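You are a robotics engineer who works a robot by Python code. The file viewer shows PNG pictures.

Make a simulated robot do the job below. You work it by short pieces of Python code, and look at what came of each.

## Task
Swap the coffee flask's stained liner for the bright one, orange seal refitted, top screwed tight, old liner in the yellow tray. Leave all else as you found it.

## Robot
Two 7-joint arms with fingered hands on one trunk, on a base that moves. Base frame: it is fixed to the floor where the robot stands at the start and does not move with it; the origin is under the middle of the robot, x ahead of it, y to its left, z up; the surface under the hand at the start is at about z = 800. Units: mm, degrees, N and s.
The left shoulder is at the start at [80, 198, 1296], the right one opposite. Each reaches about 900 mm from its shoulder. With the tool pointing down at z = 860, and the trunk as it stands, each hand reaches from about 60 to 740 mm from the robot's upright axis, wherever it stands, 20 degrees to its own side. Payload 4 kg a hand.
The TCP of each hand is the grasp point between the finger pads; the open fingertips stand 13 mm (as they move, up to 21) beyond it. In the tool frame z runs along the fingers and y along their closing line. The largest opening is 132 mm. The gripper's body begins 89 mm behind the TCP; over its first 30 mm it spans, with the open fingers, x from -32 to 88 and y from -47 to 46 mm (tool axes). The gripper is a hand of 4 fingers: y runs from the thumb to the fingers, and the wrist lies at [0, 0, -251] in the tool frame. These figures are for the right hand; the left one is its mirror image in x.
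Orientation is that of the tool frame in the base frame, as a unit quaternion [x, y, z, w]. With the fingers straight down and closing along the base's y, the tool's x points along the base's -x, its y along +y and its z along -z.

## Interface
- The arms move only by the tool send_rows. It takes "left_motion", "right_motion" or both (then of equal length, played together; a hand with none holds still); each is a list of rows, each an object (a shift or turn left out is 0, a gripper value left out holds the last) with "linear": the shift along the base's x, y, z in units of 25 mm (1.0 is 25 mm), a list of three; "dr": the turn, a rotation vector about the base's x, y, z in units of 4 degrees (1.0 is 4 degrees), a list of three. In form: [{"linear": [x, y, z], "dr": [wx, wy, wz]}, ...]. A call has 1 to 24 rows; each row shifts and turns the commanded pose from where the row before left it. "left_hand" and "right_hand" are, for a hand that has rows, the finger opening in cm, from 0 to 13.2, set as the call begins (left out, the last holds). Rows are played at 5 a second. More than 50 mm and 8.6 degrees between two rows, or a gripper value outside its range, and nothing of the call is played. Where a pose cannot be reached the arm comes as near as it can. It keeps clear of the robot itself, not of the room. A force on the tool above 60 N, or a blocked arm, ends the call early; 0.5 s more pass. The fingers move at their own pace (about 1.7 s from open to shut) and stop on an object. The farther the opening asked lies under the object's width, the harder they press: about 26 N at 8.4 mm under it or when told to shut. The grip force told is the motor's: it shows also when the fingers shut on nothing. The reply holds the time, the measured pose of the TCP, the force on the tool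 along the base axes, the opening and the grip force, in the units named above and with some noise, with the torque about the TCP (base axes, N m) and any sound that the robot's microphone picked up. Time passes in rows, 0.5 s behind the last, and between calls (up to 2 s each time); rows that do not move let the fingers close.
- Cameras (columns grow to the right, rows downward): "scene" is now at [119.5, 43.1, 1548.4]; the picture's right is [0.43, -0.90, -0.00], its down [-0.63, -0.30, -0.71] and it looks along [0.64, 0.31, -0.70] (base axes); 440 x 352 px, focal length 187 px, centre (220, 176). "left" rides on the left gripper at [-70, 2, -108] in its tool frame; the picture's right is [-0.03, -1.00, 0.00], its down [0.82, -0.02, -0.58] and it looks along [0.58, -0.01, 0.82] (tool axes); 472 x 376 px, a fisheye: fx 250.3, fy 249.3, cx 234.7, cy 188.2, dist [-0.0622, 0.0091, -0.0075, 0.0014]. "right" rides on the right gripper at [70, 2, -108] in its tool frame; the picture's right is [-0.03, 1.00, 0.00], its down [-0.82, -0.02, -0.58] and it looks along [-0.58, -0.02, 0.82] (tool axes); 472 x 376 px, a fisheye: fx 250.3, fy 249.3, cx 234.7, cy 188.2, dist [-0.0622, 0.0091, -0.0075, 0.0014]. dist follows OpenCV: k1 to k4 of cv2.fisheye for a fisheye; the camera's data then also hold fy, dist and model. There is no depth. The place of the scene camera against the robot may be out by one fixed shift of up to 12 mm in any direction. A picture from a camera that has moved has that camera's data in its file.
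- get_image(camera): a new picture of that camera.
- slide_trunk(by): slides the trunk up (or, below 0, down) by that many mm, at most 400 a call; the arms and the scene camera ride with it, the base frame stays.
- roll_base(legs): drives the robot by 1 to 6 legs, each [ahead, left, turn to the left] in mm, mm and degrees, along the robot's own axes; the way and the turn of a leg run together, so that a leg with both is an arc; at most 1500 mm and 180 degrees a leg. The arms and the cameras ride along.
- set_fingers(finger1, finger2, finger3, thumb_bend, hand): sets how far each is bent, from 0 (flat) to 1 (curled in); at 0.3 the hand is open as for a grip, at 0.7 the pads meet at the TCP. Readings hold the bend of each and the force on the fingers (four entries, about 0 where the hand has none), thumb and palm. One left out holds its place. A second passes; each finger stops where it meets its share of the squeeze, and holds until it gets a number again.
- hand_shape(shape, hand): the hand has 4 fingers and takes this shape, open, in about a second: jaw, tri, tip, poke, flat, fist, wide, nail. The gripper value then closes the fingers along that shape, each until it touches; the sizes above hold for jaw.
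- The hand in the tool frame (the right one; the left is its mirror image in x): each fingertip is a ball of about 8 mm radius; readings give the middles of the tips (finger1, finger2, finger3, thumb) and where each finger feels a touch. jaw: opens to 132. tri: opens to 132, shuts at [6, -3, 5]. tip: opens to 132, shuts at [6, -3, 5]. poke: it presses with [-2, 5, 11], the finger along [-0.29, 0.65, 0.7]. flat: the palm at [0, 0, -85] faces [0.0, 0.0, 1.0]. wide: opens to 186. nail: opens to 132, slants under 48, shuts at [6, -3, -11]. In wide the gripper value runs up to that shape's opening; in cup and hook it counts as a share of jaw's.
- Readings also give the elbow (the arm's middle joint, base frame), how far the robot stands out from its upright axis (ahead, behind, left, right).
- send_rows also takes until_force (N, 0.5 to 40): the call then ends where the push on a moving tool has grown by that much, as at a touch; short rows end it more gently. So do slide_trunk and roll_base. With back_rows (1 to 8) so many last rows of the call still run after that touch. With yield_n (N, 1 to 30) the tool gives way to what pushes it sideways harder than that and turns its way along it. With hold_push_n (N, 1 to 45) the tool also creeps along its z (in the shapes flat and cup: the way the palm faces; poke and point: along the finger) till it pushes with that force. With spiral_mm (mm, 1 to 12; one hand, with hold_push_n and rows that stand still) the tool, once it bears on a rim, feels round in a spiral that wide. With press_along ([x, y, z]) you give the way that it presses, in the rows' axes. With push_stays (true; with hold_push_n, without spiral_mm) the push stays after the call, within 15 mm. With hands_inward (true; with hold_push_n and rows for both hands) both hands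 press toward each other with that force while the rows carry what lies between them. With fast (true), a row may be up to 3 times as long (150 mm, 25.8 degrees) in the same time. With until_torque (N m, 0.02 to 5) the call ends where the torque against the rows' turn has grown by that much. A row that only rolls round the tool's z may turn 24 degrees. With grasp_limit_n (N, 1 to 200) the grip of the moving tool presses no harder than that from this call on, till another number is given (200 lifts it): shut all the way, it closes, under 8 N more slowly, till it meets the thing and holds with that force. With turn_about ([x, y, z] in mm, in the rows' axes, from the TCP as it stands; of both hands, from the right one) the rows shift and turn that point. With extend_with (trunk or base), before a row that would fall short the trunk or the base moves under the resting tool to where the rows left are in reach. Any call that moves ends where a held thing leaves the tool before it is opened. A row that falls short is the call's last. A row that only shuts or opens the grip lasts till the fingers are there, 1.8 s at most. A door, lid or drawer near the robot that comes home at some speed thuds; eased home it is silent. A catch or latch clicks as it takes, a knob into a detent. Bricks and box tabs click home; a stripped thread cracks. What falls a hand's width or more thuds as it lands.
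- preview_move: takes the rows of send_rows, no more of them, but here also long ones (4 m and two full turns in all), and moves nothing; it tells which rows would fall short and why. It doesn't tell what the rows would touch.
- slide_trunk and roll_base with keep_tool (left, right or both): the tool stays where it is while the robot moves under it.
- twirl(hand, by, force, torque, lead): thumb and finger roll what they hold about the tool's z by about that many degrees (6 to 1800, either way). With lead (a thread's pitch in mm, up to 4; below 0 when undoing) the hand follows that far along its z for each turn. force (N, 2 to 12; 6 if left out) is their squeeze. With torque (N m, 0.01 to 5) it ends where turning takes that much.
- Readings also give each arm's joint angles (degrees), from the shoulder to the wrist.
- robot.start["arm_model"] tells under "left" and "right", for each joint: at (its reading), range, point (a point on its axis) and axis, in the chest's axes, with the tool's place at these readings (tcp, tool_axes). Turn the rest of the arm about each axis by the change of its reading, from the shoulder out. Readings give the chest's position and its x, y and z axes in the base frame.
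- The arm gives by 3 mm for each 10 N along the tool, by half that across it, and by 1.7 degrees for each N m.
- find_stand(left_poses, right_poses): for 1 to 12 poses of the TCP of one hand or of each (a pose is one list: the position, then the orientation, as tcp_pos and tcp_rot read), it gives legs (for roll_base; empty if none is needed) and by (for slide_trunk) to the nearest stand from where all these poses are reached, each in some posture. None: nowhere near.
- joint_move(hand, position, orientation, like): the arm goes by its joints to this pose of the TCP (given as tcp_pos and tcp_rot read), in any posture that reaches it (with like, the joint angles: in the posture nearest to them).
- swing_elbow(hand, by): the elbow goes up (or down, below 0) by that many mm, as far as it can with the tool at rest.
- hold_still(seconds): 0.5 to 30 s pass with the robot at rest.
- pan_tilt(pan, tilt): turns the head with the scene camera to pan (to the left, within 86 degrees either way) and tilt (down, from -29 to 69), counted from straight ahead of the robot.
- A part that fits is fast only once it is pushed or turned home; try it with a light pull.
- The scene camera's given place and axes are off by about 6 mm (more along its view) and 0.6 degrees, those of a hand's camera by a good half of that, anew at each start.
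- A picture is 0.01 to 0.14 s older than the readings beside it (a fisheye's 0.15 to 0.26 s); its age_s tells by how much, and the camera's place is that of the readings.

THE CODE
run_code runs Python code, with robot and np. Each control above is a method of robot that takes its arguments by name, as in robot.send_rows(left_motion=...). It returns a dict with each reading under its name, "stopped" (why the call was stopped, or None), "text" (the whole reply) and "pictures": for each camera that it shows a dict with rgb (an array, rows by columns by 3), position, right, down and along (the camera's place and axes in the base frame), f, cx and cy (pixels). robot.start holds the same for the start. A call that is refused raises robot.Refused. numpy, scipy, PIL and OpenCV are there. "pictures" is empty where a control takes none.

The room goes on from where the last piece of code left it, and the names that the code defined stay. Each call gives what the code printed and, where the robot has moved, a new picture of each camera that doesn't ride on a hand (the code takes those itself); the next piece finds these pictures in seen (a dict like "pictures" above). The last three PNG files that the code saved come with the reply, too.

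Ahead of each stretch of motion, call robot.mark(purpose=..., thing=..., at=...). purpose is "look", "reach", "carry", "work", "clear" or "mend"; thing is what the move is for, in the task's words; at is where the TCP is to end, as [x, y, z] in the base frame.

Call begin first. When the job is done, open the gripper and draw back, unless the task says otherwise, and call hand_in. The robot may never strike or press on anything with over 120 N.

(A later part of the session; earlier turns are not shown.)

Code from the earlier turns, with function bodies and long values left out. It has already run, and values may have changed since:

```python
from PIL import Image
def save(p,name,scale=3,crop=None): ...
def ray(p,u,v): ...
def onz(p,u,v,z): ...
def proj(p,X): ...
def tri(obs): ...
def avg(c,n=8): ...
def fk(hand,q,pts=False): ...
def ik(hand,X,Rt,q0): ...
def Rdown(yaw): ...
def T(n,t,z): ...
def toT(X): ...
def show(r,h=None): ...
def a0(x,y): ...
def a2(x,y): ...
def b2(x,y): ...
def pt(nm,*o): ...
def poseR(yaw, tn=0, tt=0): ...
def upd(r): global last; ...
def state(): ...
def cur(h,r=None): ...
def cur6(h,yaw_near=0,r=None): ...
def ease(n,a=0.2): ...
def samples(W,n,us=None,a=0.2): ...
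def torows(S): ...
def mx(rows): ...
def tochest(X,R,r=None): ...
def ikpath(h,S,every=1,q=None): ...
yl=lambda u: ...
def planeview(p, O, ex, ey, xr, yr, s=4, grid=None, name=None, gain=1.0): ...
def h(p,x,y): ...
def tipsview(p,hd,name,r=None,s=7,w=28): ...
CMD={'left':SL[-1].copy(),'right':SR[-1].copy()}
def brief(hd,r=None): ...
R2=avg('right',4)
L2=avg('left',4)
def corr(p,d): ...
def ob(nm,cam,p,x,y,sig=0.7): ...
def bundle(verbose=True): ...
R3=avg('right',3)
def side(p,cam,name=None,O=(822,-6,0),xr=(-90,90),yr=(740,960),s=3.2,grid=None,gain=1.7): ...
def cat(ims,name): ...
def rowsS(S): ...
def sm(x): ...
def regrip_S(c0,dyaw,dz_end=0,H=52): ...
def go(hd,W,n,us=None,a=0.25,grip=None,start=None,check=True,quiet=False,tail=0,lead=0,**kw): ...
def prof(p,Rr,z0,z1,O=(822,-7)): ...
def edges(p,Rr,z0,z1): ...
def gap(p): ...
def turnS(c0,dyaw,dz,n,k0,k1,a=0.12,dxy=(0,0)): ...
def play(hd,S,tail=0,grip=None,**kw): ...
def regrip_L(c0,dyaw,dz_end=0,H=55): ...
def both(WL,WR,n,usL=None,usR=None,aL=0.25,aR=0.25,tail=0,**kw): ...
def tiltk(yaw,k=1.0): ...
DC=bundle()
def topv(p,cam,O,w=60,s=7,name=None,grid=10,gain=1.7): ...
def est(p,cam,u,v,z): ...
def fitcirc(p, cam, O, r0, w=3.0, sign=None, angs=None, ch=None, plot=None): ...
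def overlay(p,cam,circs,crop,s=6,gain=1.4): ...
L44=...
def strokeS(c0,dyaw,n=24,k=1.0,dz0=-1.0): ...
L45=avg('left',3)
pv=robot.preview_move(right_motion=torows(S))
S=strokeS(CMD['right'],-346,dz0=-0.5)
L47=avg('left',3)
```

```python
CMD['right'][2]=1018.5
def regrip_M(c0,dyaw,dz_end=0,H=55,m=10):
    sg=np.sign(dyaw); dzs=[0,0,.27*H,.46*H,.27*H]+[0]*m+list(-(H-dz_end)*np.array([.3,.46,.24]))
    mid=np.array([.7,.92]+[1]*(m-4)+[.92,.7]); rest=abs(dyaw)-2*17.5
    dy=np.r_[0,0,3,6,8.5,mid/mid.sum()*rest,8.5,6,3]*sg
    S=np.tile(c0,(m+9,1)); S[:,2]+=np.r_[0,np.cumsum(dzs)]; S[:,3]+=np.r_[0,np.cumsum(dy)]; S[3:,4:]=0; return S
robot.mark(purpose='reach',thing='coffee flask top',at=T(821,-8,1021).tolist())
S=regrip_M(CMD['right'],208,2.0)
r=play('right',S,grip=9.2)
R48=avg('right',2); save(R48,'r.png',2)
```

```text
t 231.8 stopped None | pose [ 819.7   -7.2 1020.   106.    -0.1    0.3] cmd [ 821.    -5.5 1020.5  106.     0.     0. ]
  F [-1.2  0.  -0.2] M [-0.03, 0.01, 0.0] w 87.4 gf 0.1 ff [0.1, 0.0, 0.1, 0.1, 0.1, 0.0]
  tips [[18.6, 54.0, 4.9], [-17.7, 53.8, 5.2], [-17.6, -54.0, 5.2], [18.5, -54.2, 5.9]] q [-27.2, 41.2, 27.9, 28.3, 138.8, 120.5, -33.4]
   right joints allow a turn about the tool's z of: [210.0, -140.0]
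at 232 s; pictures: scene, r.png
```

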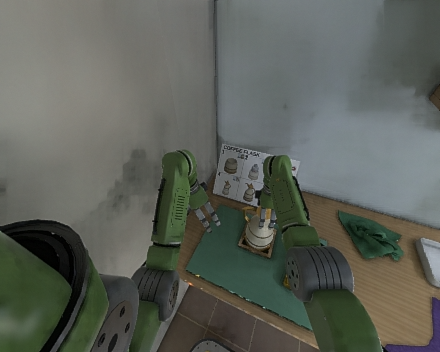

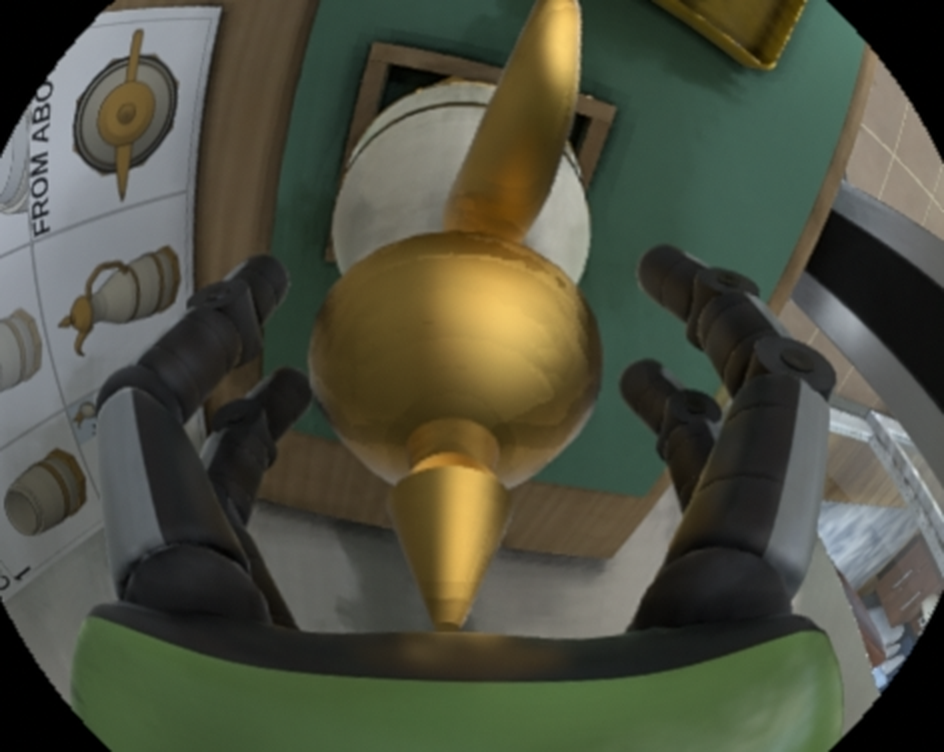

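```python
r=go('right',[CMD['right']+[1.2,0,0.3,0,0,0]],5,grip=0,check=False)
R49=avg('right',2)
robot.mark(purpose='work',thing='coffee flask top',at=T(821,-8,1019).tolist())
dy=-np.array([4,8,12,13,13,13,13,13,13,13,12,10,8,7,6,5,4,4,4,3,3,3,3,3.]); print(dy.sum())
c0=CMD['right'].copy(); S=np.tile(c0,(25,1)); S[:,3]+=np.r_[0,np.cumsum(dy)]; y=np.radians(S[:,3]); kk=np.r_[0,.5,np.ones(23)]
S[:,4]=kk*np.cos(y); S[:,5]=kk*np.sin(y); S[:,2]+=np.r_[0,-.3,-.6,[-.6]*10,np.linspace(-.8,-1.8,12)]; S[:,0]+=np.r_[[0]*13,np.linspace(0,-1,12)]
r=play('right',S,until_torque=0.4)
L50=avg('left',3); print(gap(L50)); R50=avg('right',2); save(R50,'r.png',2)
cat([side(p,'left',yr=(780,1060),xr=(-85,80),s=3.5,grid=20,gain=1.5) for p in [L2,L50]],'c.png')
```

```text
t 234.7 stopped None | pose [ 821.4   -7.3 1019.2  106.1   -0.2    0.7] cmd [ 822.2   -5.5 1020.8  106.     0.     0. ]
  F [-0.8  1.7 -0.4] M [0.04, 0.29, -0.02] w 40.9 gf 25.9 ff [23.7, 26.5, 22.5, 0.0, 27.9, 0.0]
  tips [[18.9, 27.4, 4.8], [-17.9, 25.6, 4.4], [-18.4, -26.1, 3.9], [18.7, -26.9, 3.8]] q [-26.9, 42.4, 26.8, 27.5, 139.2, 120.2, -33.4]
   right_touch: [[15.0, 23.6, 4.7], [-16.6, 21.6, 5.2], [-15.2, -22.6, 3.0], [17.4, -23.4, 2.0]]
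   right joints allow a turn about the tool's z of: [210.0, -140.0]
-190.0
t 240.2 stopped stopped in row 21 (right hand): the torque grew by the amount asked; the commanded pose is now the measured one | pose [ 822.1   -7.4 1018.2  -71.2    0.2   -1.2] cmd [ 822.1   -7.4 1018.2  -71.2    0.2   -1.2]
  F [-1.  -2.3  0.2] M [-0.06, -0.1, -0.03] w 40.9 gf 26.2 ff [24.8, 27.1, 24.8, 0.0, 28.6, 0.0]
  tips [[18.9, 27.4, 4.8], [-17.9, 25.6, 4.4], [-18.4, -26.1, 3.9], [18.7, -26.9, 3.8]] q [-27.2, 45.3, 8.9, 49.3, 134.1, 127.7, 139.6]
   right_touch: [[14.9, 24.0, 4.2], [-16.3, 22.6, 4.7], [-15.1, -22.1, 3.5], [18.0, -23.4, 2.7]]
   right joints allow a turn about the tool's z of: [30.0, -320.0]
   stopped in row 21 (right hand): the torque grew by the amount asked; the commanded pose is now the measured one
((np.float64(929.8023565286727), np.float64(921.4992479660901)), (np.float64(869.3667792295339), np.float64(859.0755731355935)))
at 240 s; pictures: scene, r.png, c.png
```

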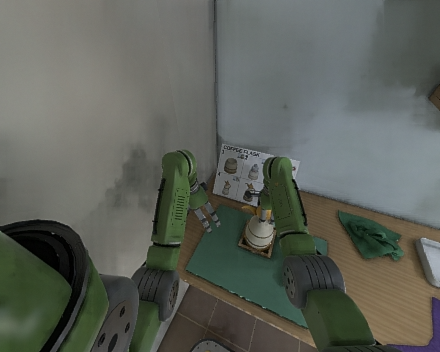

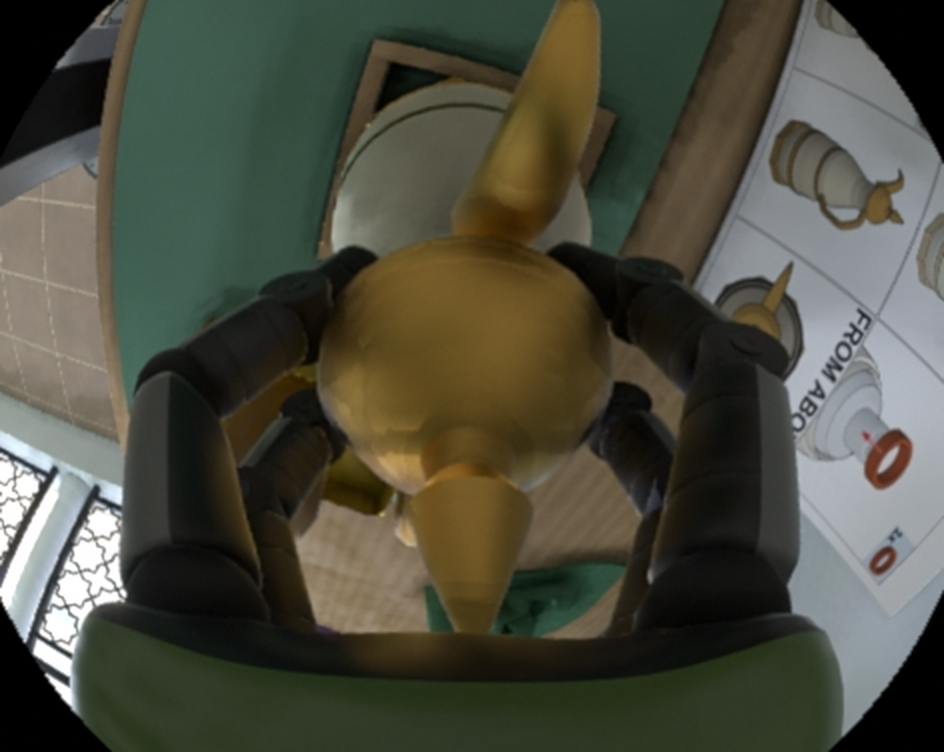

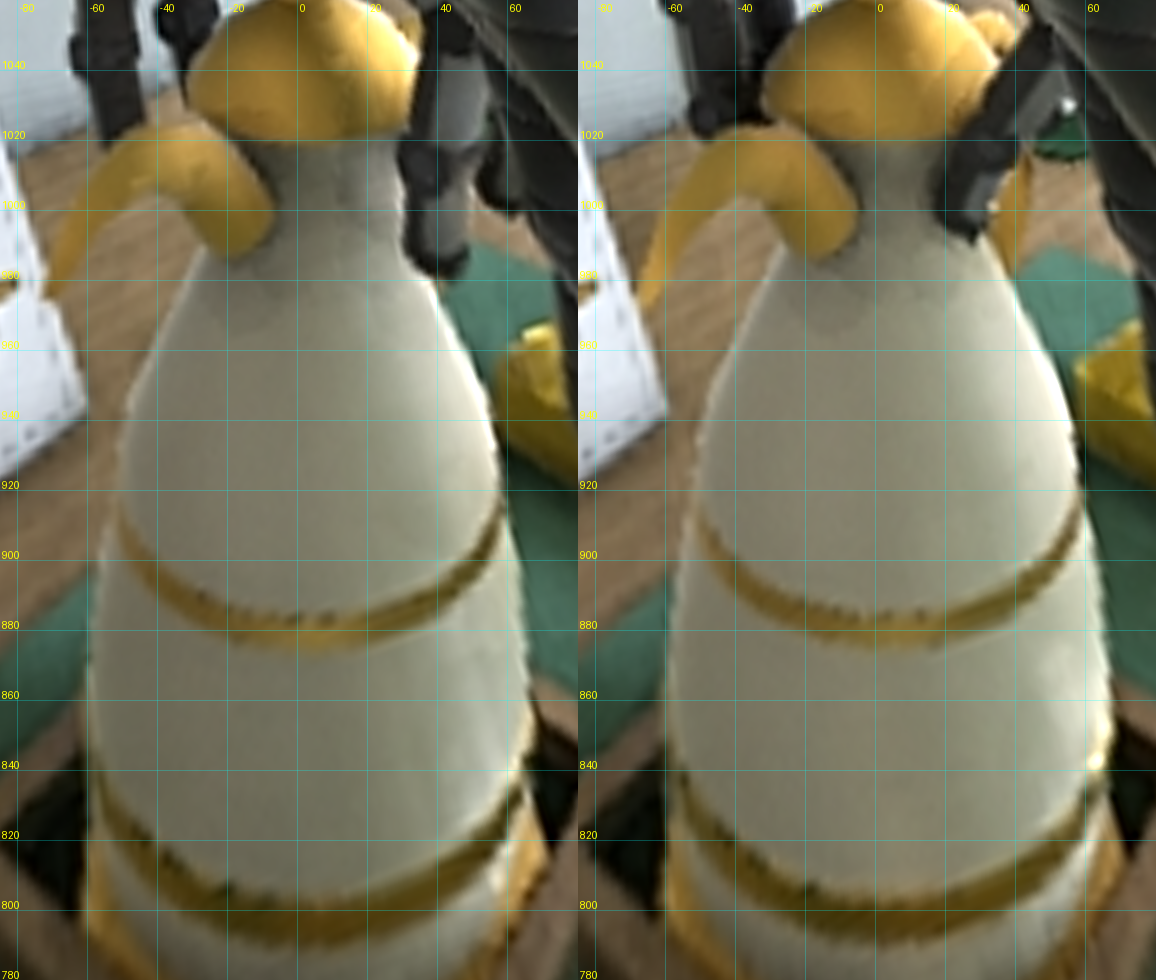

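```python
log=[]
def snug(d,n,lim):
    c0=CMD['right'].copy(); S=np.tile(c0,(n+1,1)); S[:,3]+=np.linspace(0,d,n+1)
    r=play('right',S,tail=1,until_torque=lim)
    L=avg('left',3); R=avg('right',2); log.append((cur6('right',-75)[3],r['right_moment'][2],L,R)); return L,R
L51,R51=snug(-3,4,1.0)
def spoutview(ps): cat([side(p,'left',yr=(960,1040),xr=(-85,-15),s=6,grid=10,gain=1.5) for p in ps],'c.png')
spoutview([L2,L50,L51])
```

```text
t 241.3 stopped None | pose [ 821.8   -7.5 1018.2  -73.7    0.5   -1.3] cmd [ 822.1   -7.4 1018.2  -74.2    0.2   -1.2]
  F [ 0.8 -1.5  0.3] M [-0.02, -0.07, 0.42] w 40.4 gf 25.9 ff [28.2, 26.2, 27.9, 0.0, 27.0, 0.0]
  tips [[18.9, 27.4, 4.8], [-17.9, 25.6, 4.4], [-18.4, -26.1, 3.9], [18.7, -26.9, 3.8]] q [-27.1, 45.0, 8.9, 49.9, 134.2, 127.9, 141.8]
   right_touch: [[15.0, 24.5, 4.5], [-16.7, 22.2, 4.3], [-14.6, -22.0, 4.4], [17.8, -23.1, 3.3]]
   right joints allow a turn about the tool's z of: [30.0, -320.0]
at 241 s; pictures: scene, c.png
```

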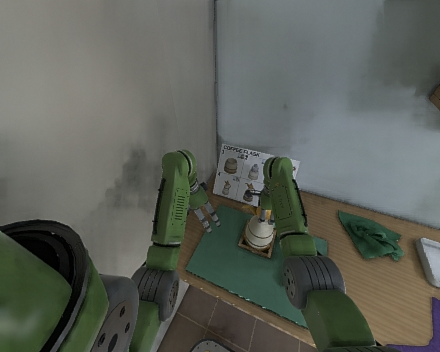

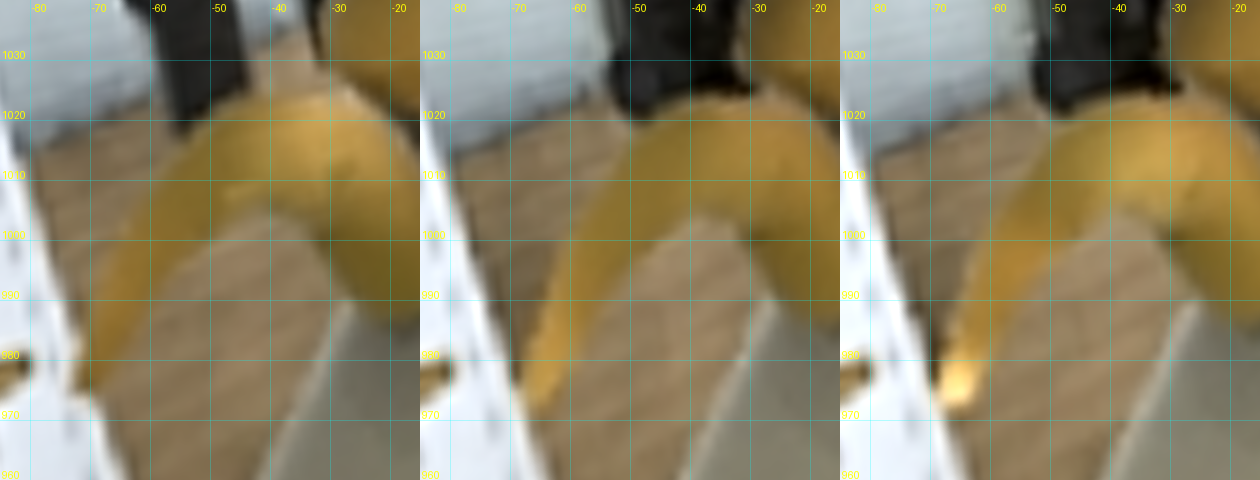

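```python
L52,R52=snug(-4.5,5,0.9)
spoutview([L2,L51,L52])
cat([Image.fromarray(np.clip(p['rgb']*1.4,0,255).astype(np.uint8)).crop((150,0,320,150)).resize((510,450),Image.BICUBIC) for p in [R50,R51,R52]],'c2.png')
```

```text
t 242.7 stopped None | pose [ 822.    -7.5 1018.1  -77.5    0.1   -1.4] cmd [ 822.1   -7.4 1018.2  -78.7    0.2   -1.2]
  F [-2.4 -3.2  0.6] M [-0.01, -0.04, 0.84] w 40.4 gf 26.6 ff [31.6, 25.5, 31.5, 0.0, 27.8, 0.1]
  tips [[18.9, 27.4, 4.8], [-17.9, 25.6, 4.4], [-18.4, -26.1, 3.9], [18.7, -26.9, 3.8]] q [-27.2, 45.5, 8.3, 49.7, 134.3, 127.6, 145.8]
   right_touch: [[14.8, 23.9, 3.7], [-15.9, 22.1, 5.5], [-15.2, -22.6, 3.4], [15.8, -23.3, 3.0]]
   right joints allow a turn about the tool's z of: [20.0, -330.0]
at 243 s; pictures: scene, c.png, c2.png
```

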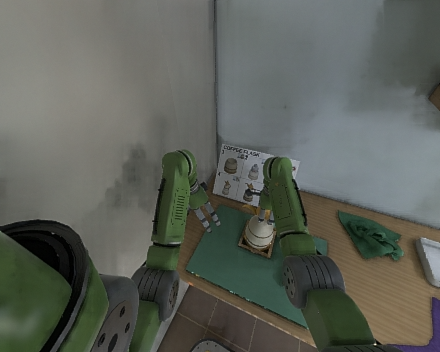

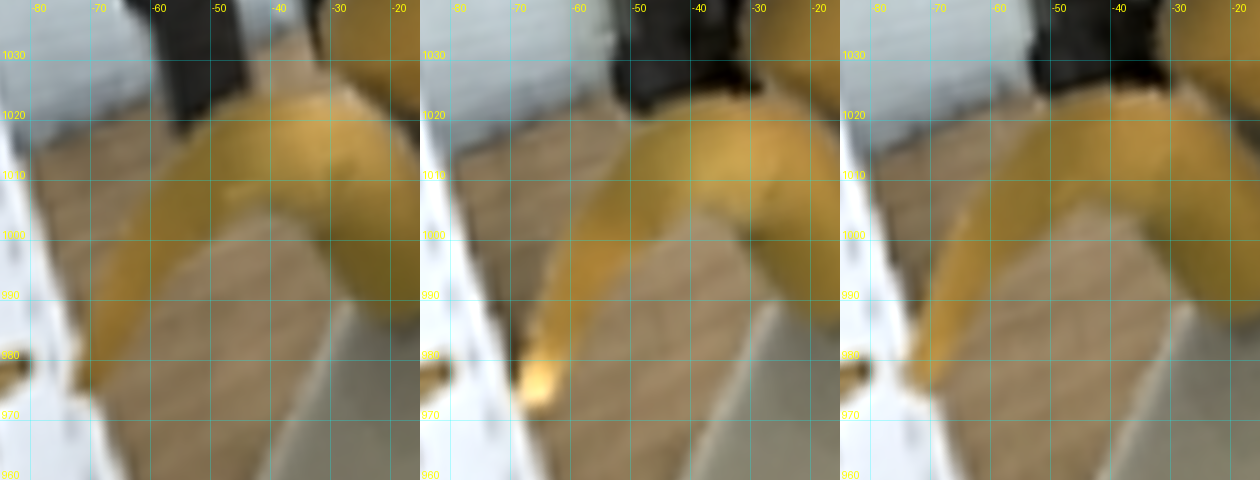

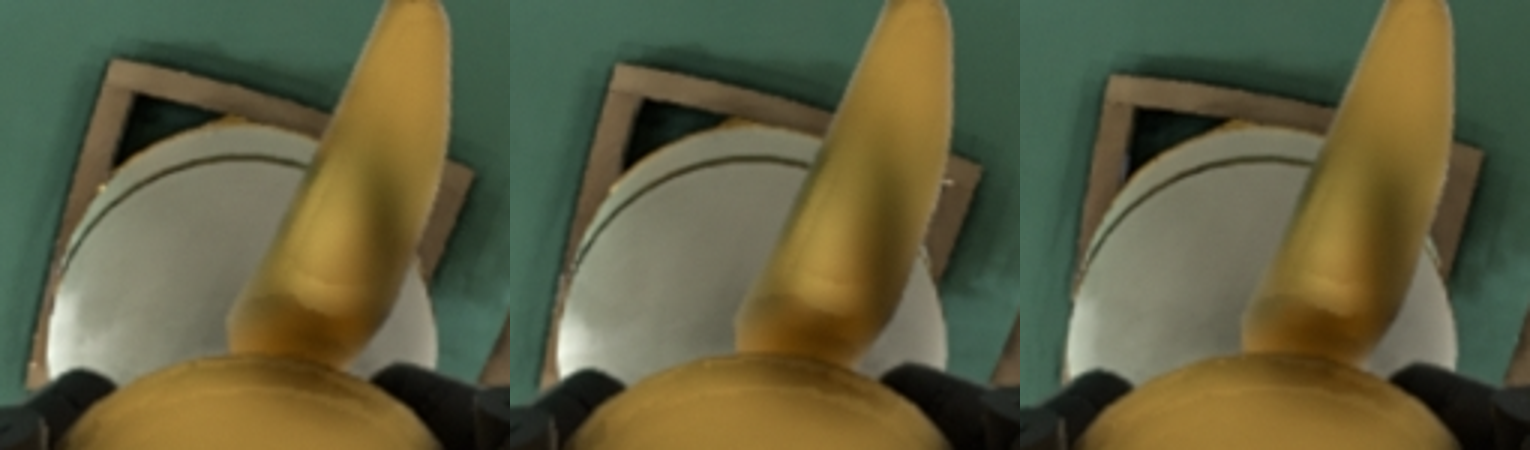

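```python
cat([planeview(corr(p,DC['right']),[822,-7,826],[0,-1,0],[1,0,0],(-85,0),(-85,85),s=5,gain=1.8,grid=10) for p in [R2,R50,R52]],'c2.png')
def foot(p): return planeview(corr(p,DC['left']),[822,-7,829],[0,-1,0],[1,0,0],(-85,40),(-85,50),s=4,gain=2.2,grid=10)
cat([foot(p) for p in [L2,L50,L52]],'c.png')
cat([planeview(corr(p,DC['right']),[821,-7,1038],[0,-1,0],[1,0,0],(-75,-20),(-25,25),s=9,gain=1.5,grid=5) for p in [R3,R52]],'c3.png')
```

```text
at 243 s; pictures: c2.png, c.png, c3.png
```

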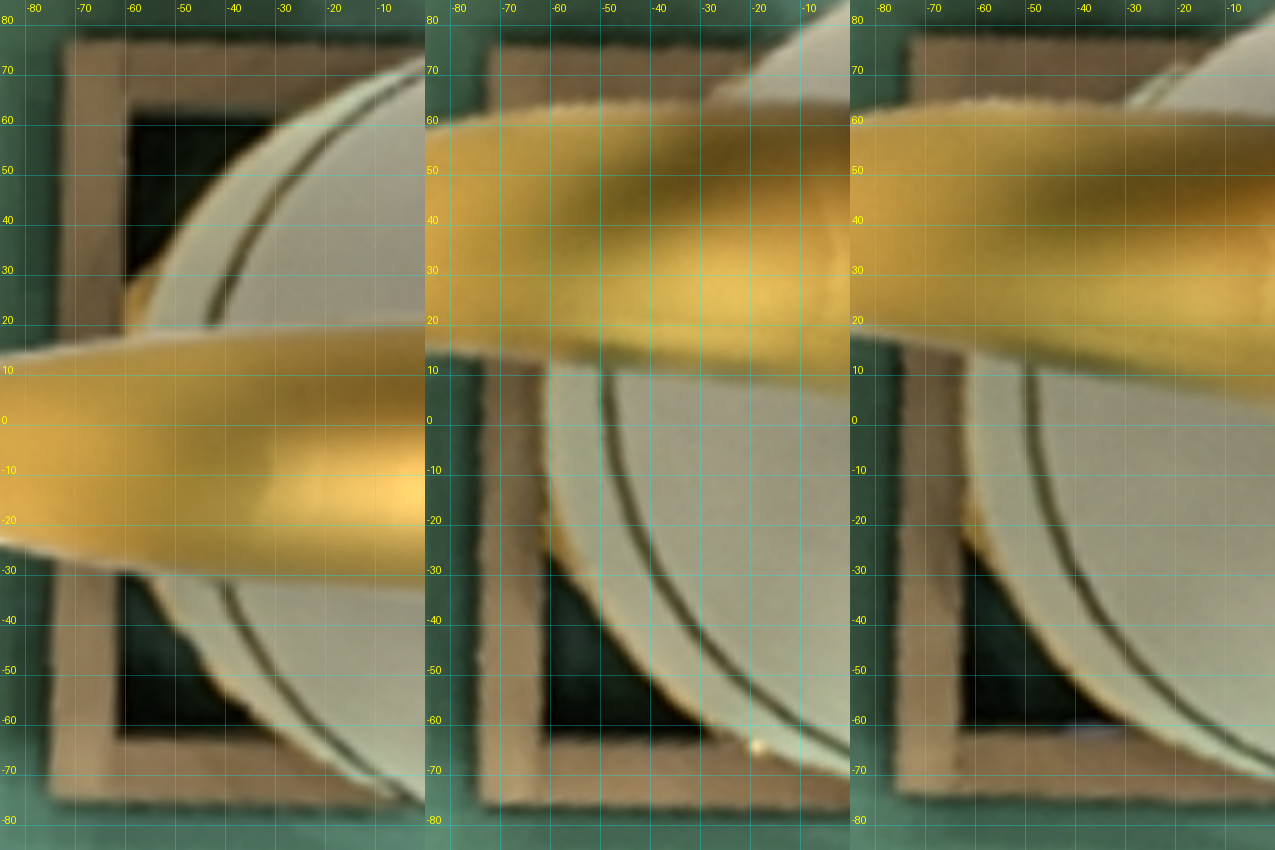

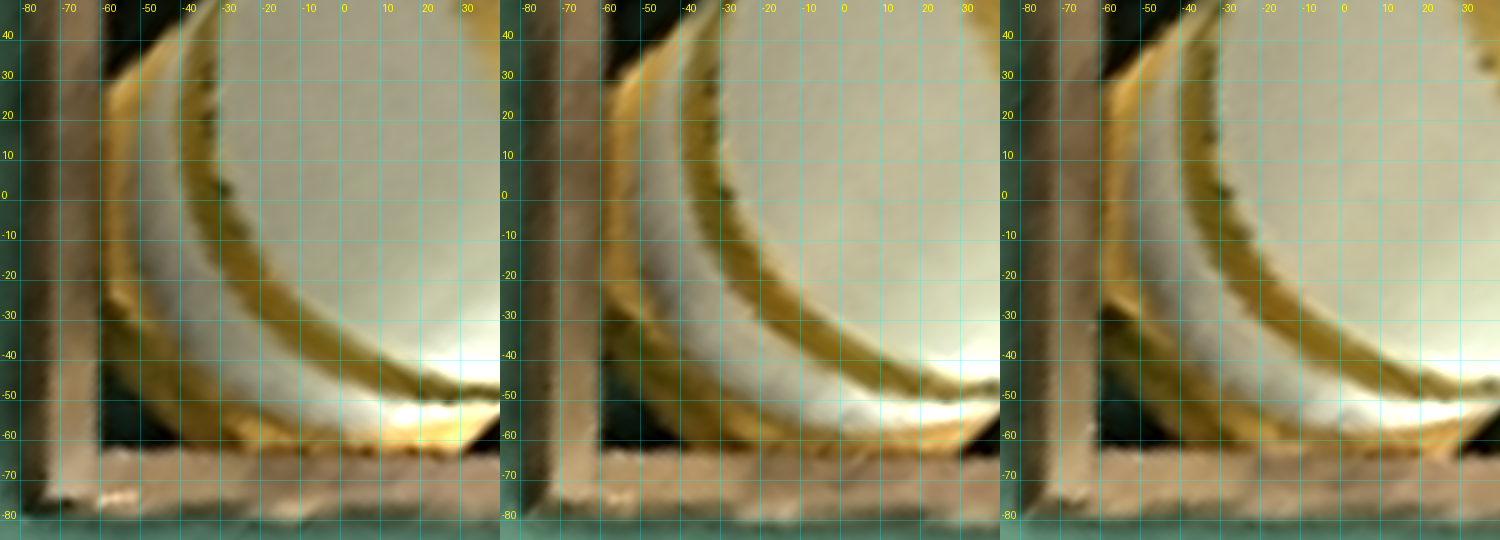

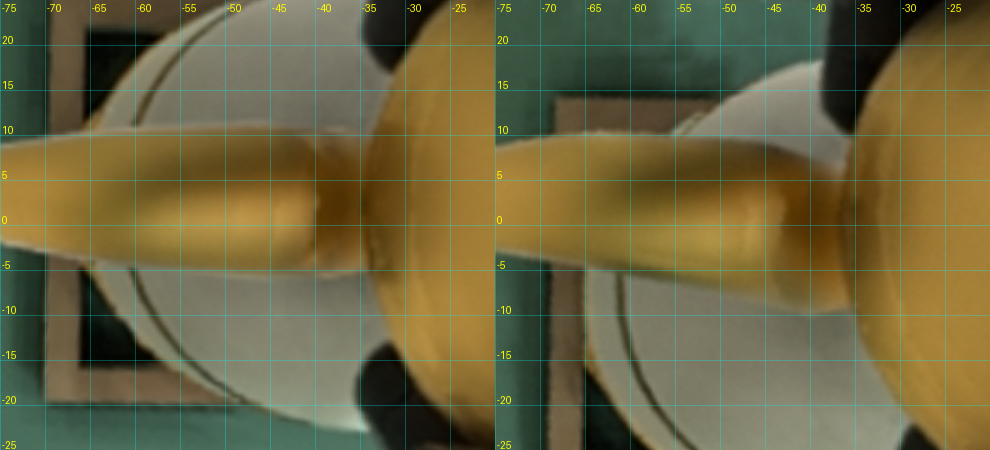

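```python
L53,R53=snug(-3.2,4,0.5)
spoutview([L2,L52,L53]); cat([foot(p) for p in [L2,L52,L53]],'c2.png'); print(gap(L53))
```

```text
t 244.0 stopped stopped in row 4 (right hand): the torque grew by the amount asked; the commanded pose is now the measured one | pose [ 822.1   -7.6 1018.1  -77.5    0.3   -1.3] cmd [ 822.1   -7.6 1018.1  -77.5    0.3   -1.3]
  F [-2.8 -3.6  0.7] M [0.02, -0.05, 0.66] w 40.4 gf 25.9 ff [31.5, 26.4, 31.2, 0.0, 28.0, 0.0]
  tips [[18.9, 27.4, 4.8], [-17.9, 25.6, 4.4], [-18.4, -26.1, 3.9], [18.7, -26.9, 3.8]] q [-27.1, 45.6, 8.3, 49.6, 134.4, 127.6, 145.7]
   right_touch: [[15.0, 24.0, 4.2], [-16.0, 21.3, 4.8], [-15.4, -22.7, 4.2], [16.1, -23.5, 2.6]]
   right joints allow a turn about the tool's z of: [20.0, -330.0]
   stopped in row 4 (right hand): the torque grew by the amount asked; the commanded pose is now the measured one
((np.float64(929.41890924076), np.float64(921.1345875672752)), (np.float64(869.1622447146194), np.float64(858.5698372300915)))
at 244 s; pictures: scene, c.png, c2.png
```

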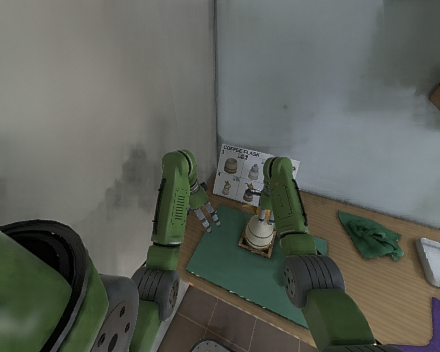

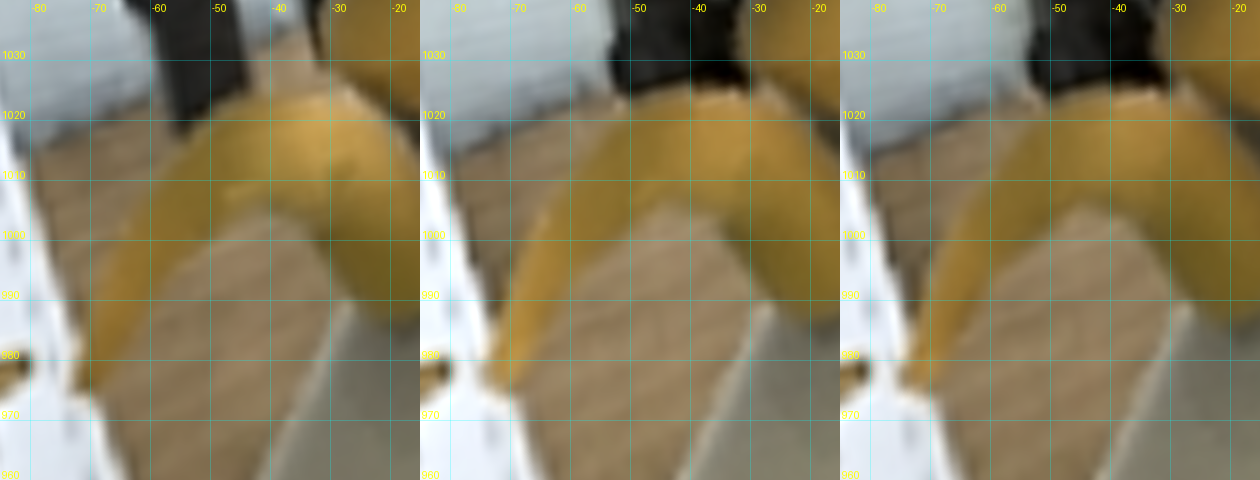

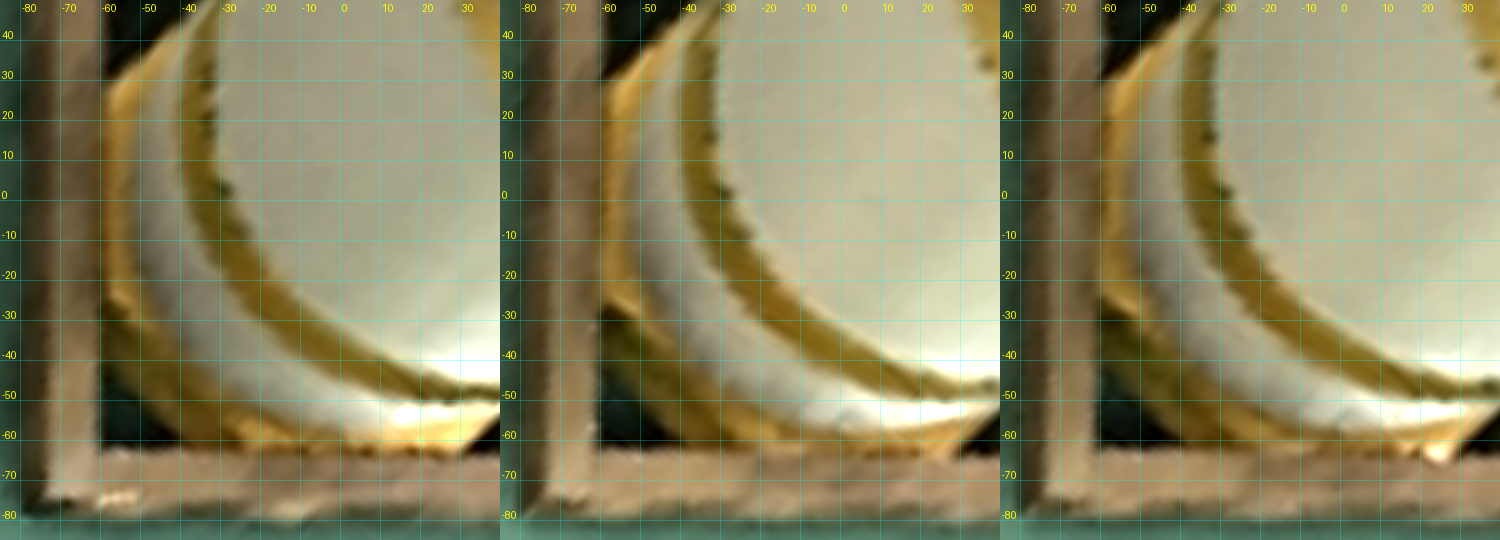

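```python
robot.mark(purpose='clear',thing='coffee flask top',at=T(740,-150,1135).tolist())
c=CMD['right']
r=go('right',[[c[0],c[1],1080,-76,0,0],[818,-14,1132,-72,0,0],[790,-70,1145,-62,0,0],[740,-150,1135,-50,0,0]],13,a=0.3,lead=3,tail=1,grip=13.2)
Lf=avg('left',4); Rf=avg('right',3); Sf=avg('scene',6); print(gap(Lf),gap(L2))
save(Lf,'l.png',2.2); save(Rf,'r.png',2.2); save(Sf,'s.png',4.5,(160,130,410,345))
```

```text
t 249.4 stopped None | pose [ 739.3 -151.4 1136.   -51.3    0.1    0.1] cmd [ 740. -150. 1135.  -50.    0.    0.]
  F [ 0.4  0.1 -0.2] M [-0.01, -0.02, 0.01] w 131.1 gf 0.1 ff [0.0, 0.0, 0.1, 0.1, 0.1, 0.1]
  tips [[18.4, 74.1, 5.4], [-18.1, 74.0, 4.8], [-17.5, -74.6, 4.8], [19.0, -74.0, 4.4]] q [-14.9, 3.0, 81.6, 33.9, 105.1, 164.6, 78.2]
   right joints allow a turn about the tool's z of: [90.0, -260.0]
((np.float64(929.3026720194246), np.float64(921.0729080805016)), (np.float64(869.1053784542005), np.float64(858.5769501477358))) ((np.float64(929.8030652217922), np.float64(921.3247915488977)), (np.float64(869.3944066739186), np.float64(858.4004648183648)))
at 249 s; pictures: scene, l.png, r.png, s.png
```

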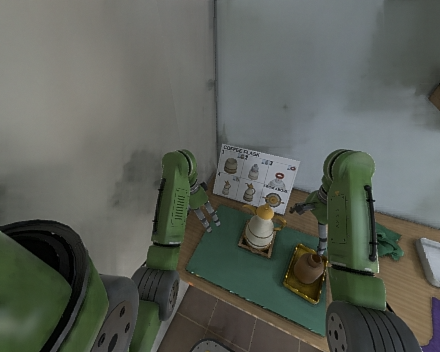

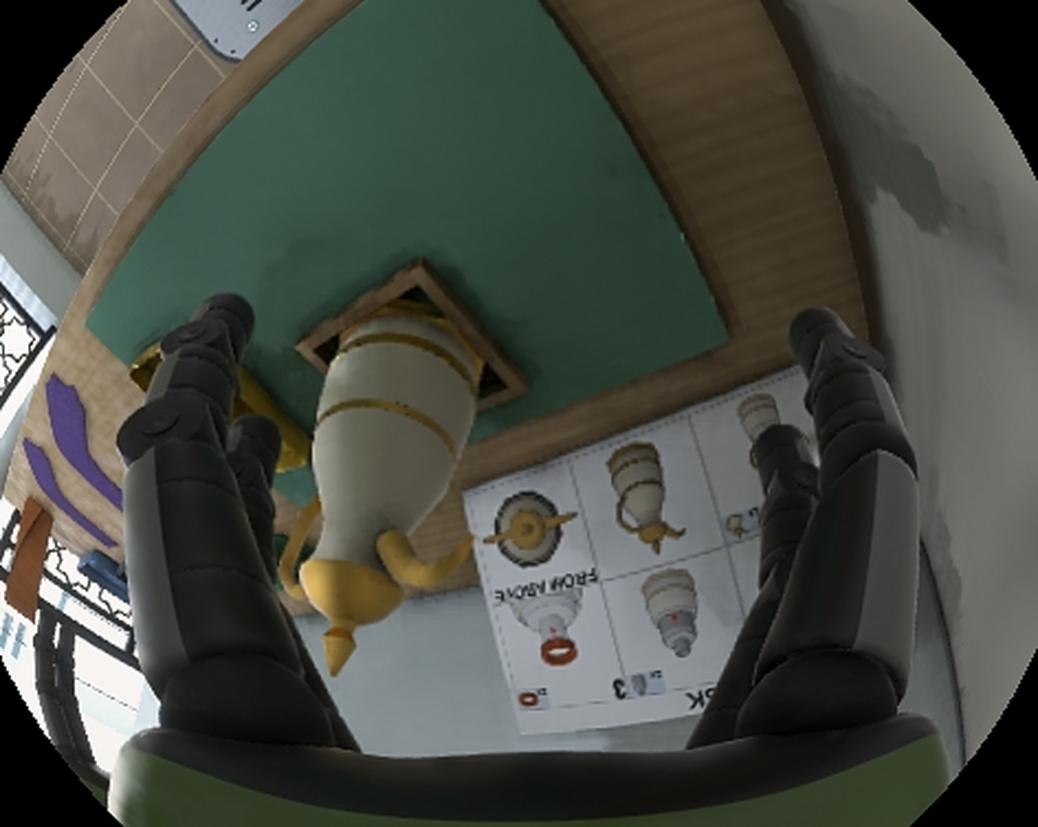

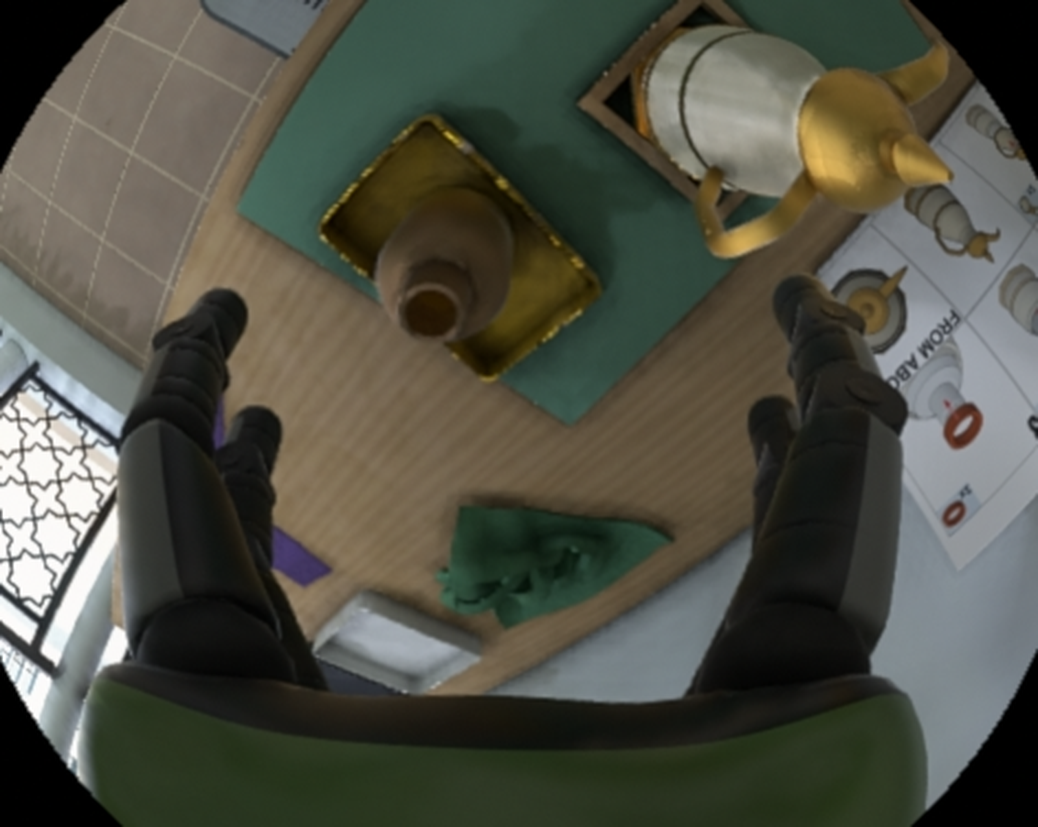

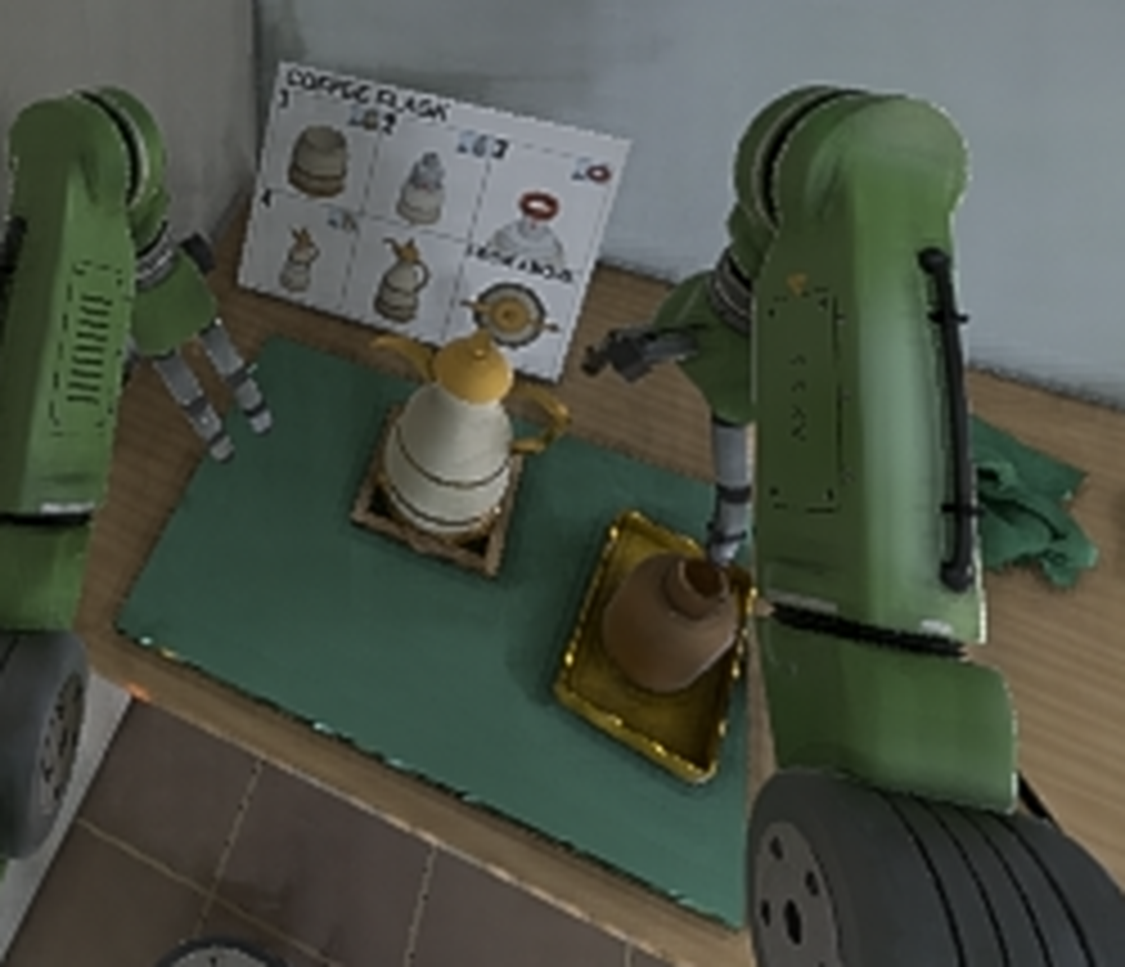

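Request:
hand_in()

```text
Handed in.
```

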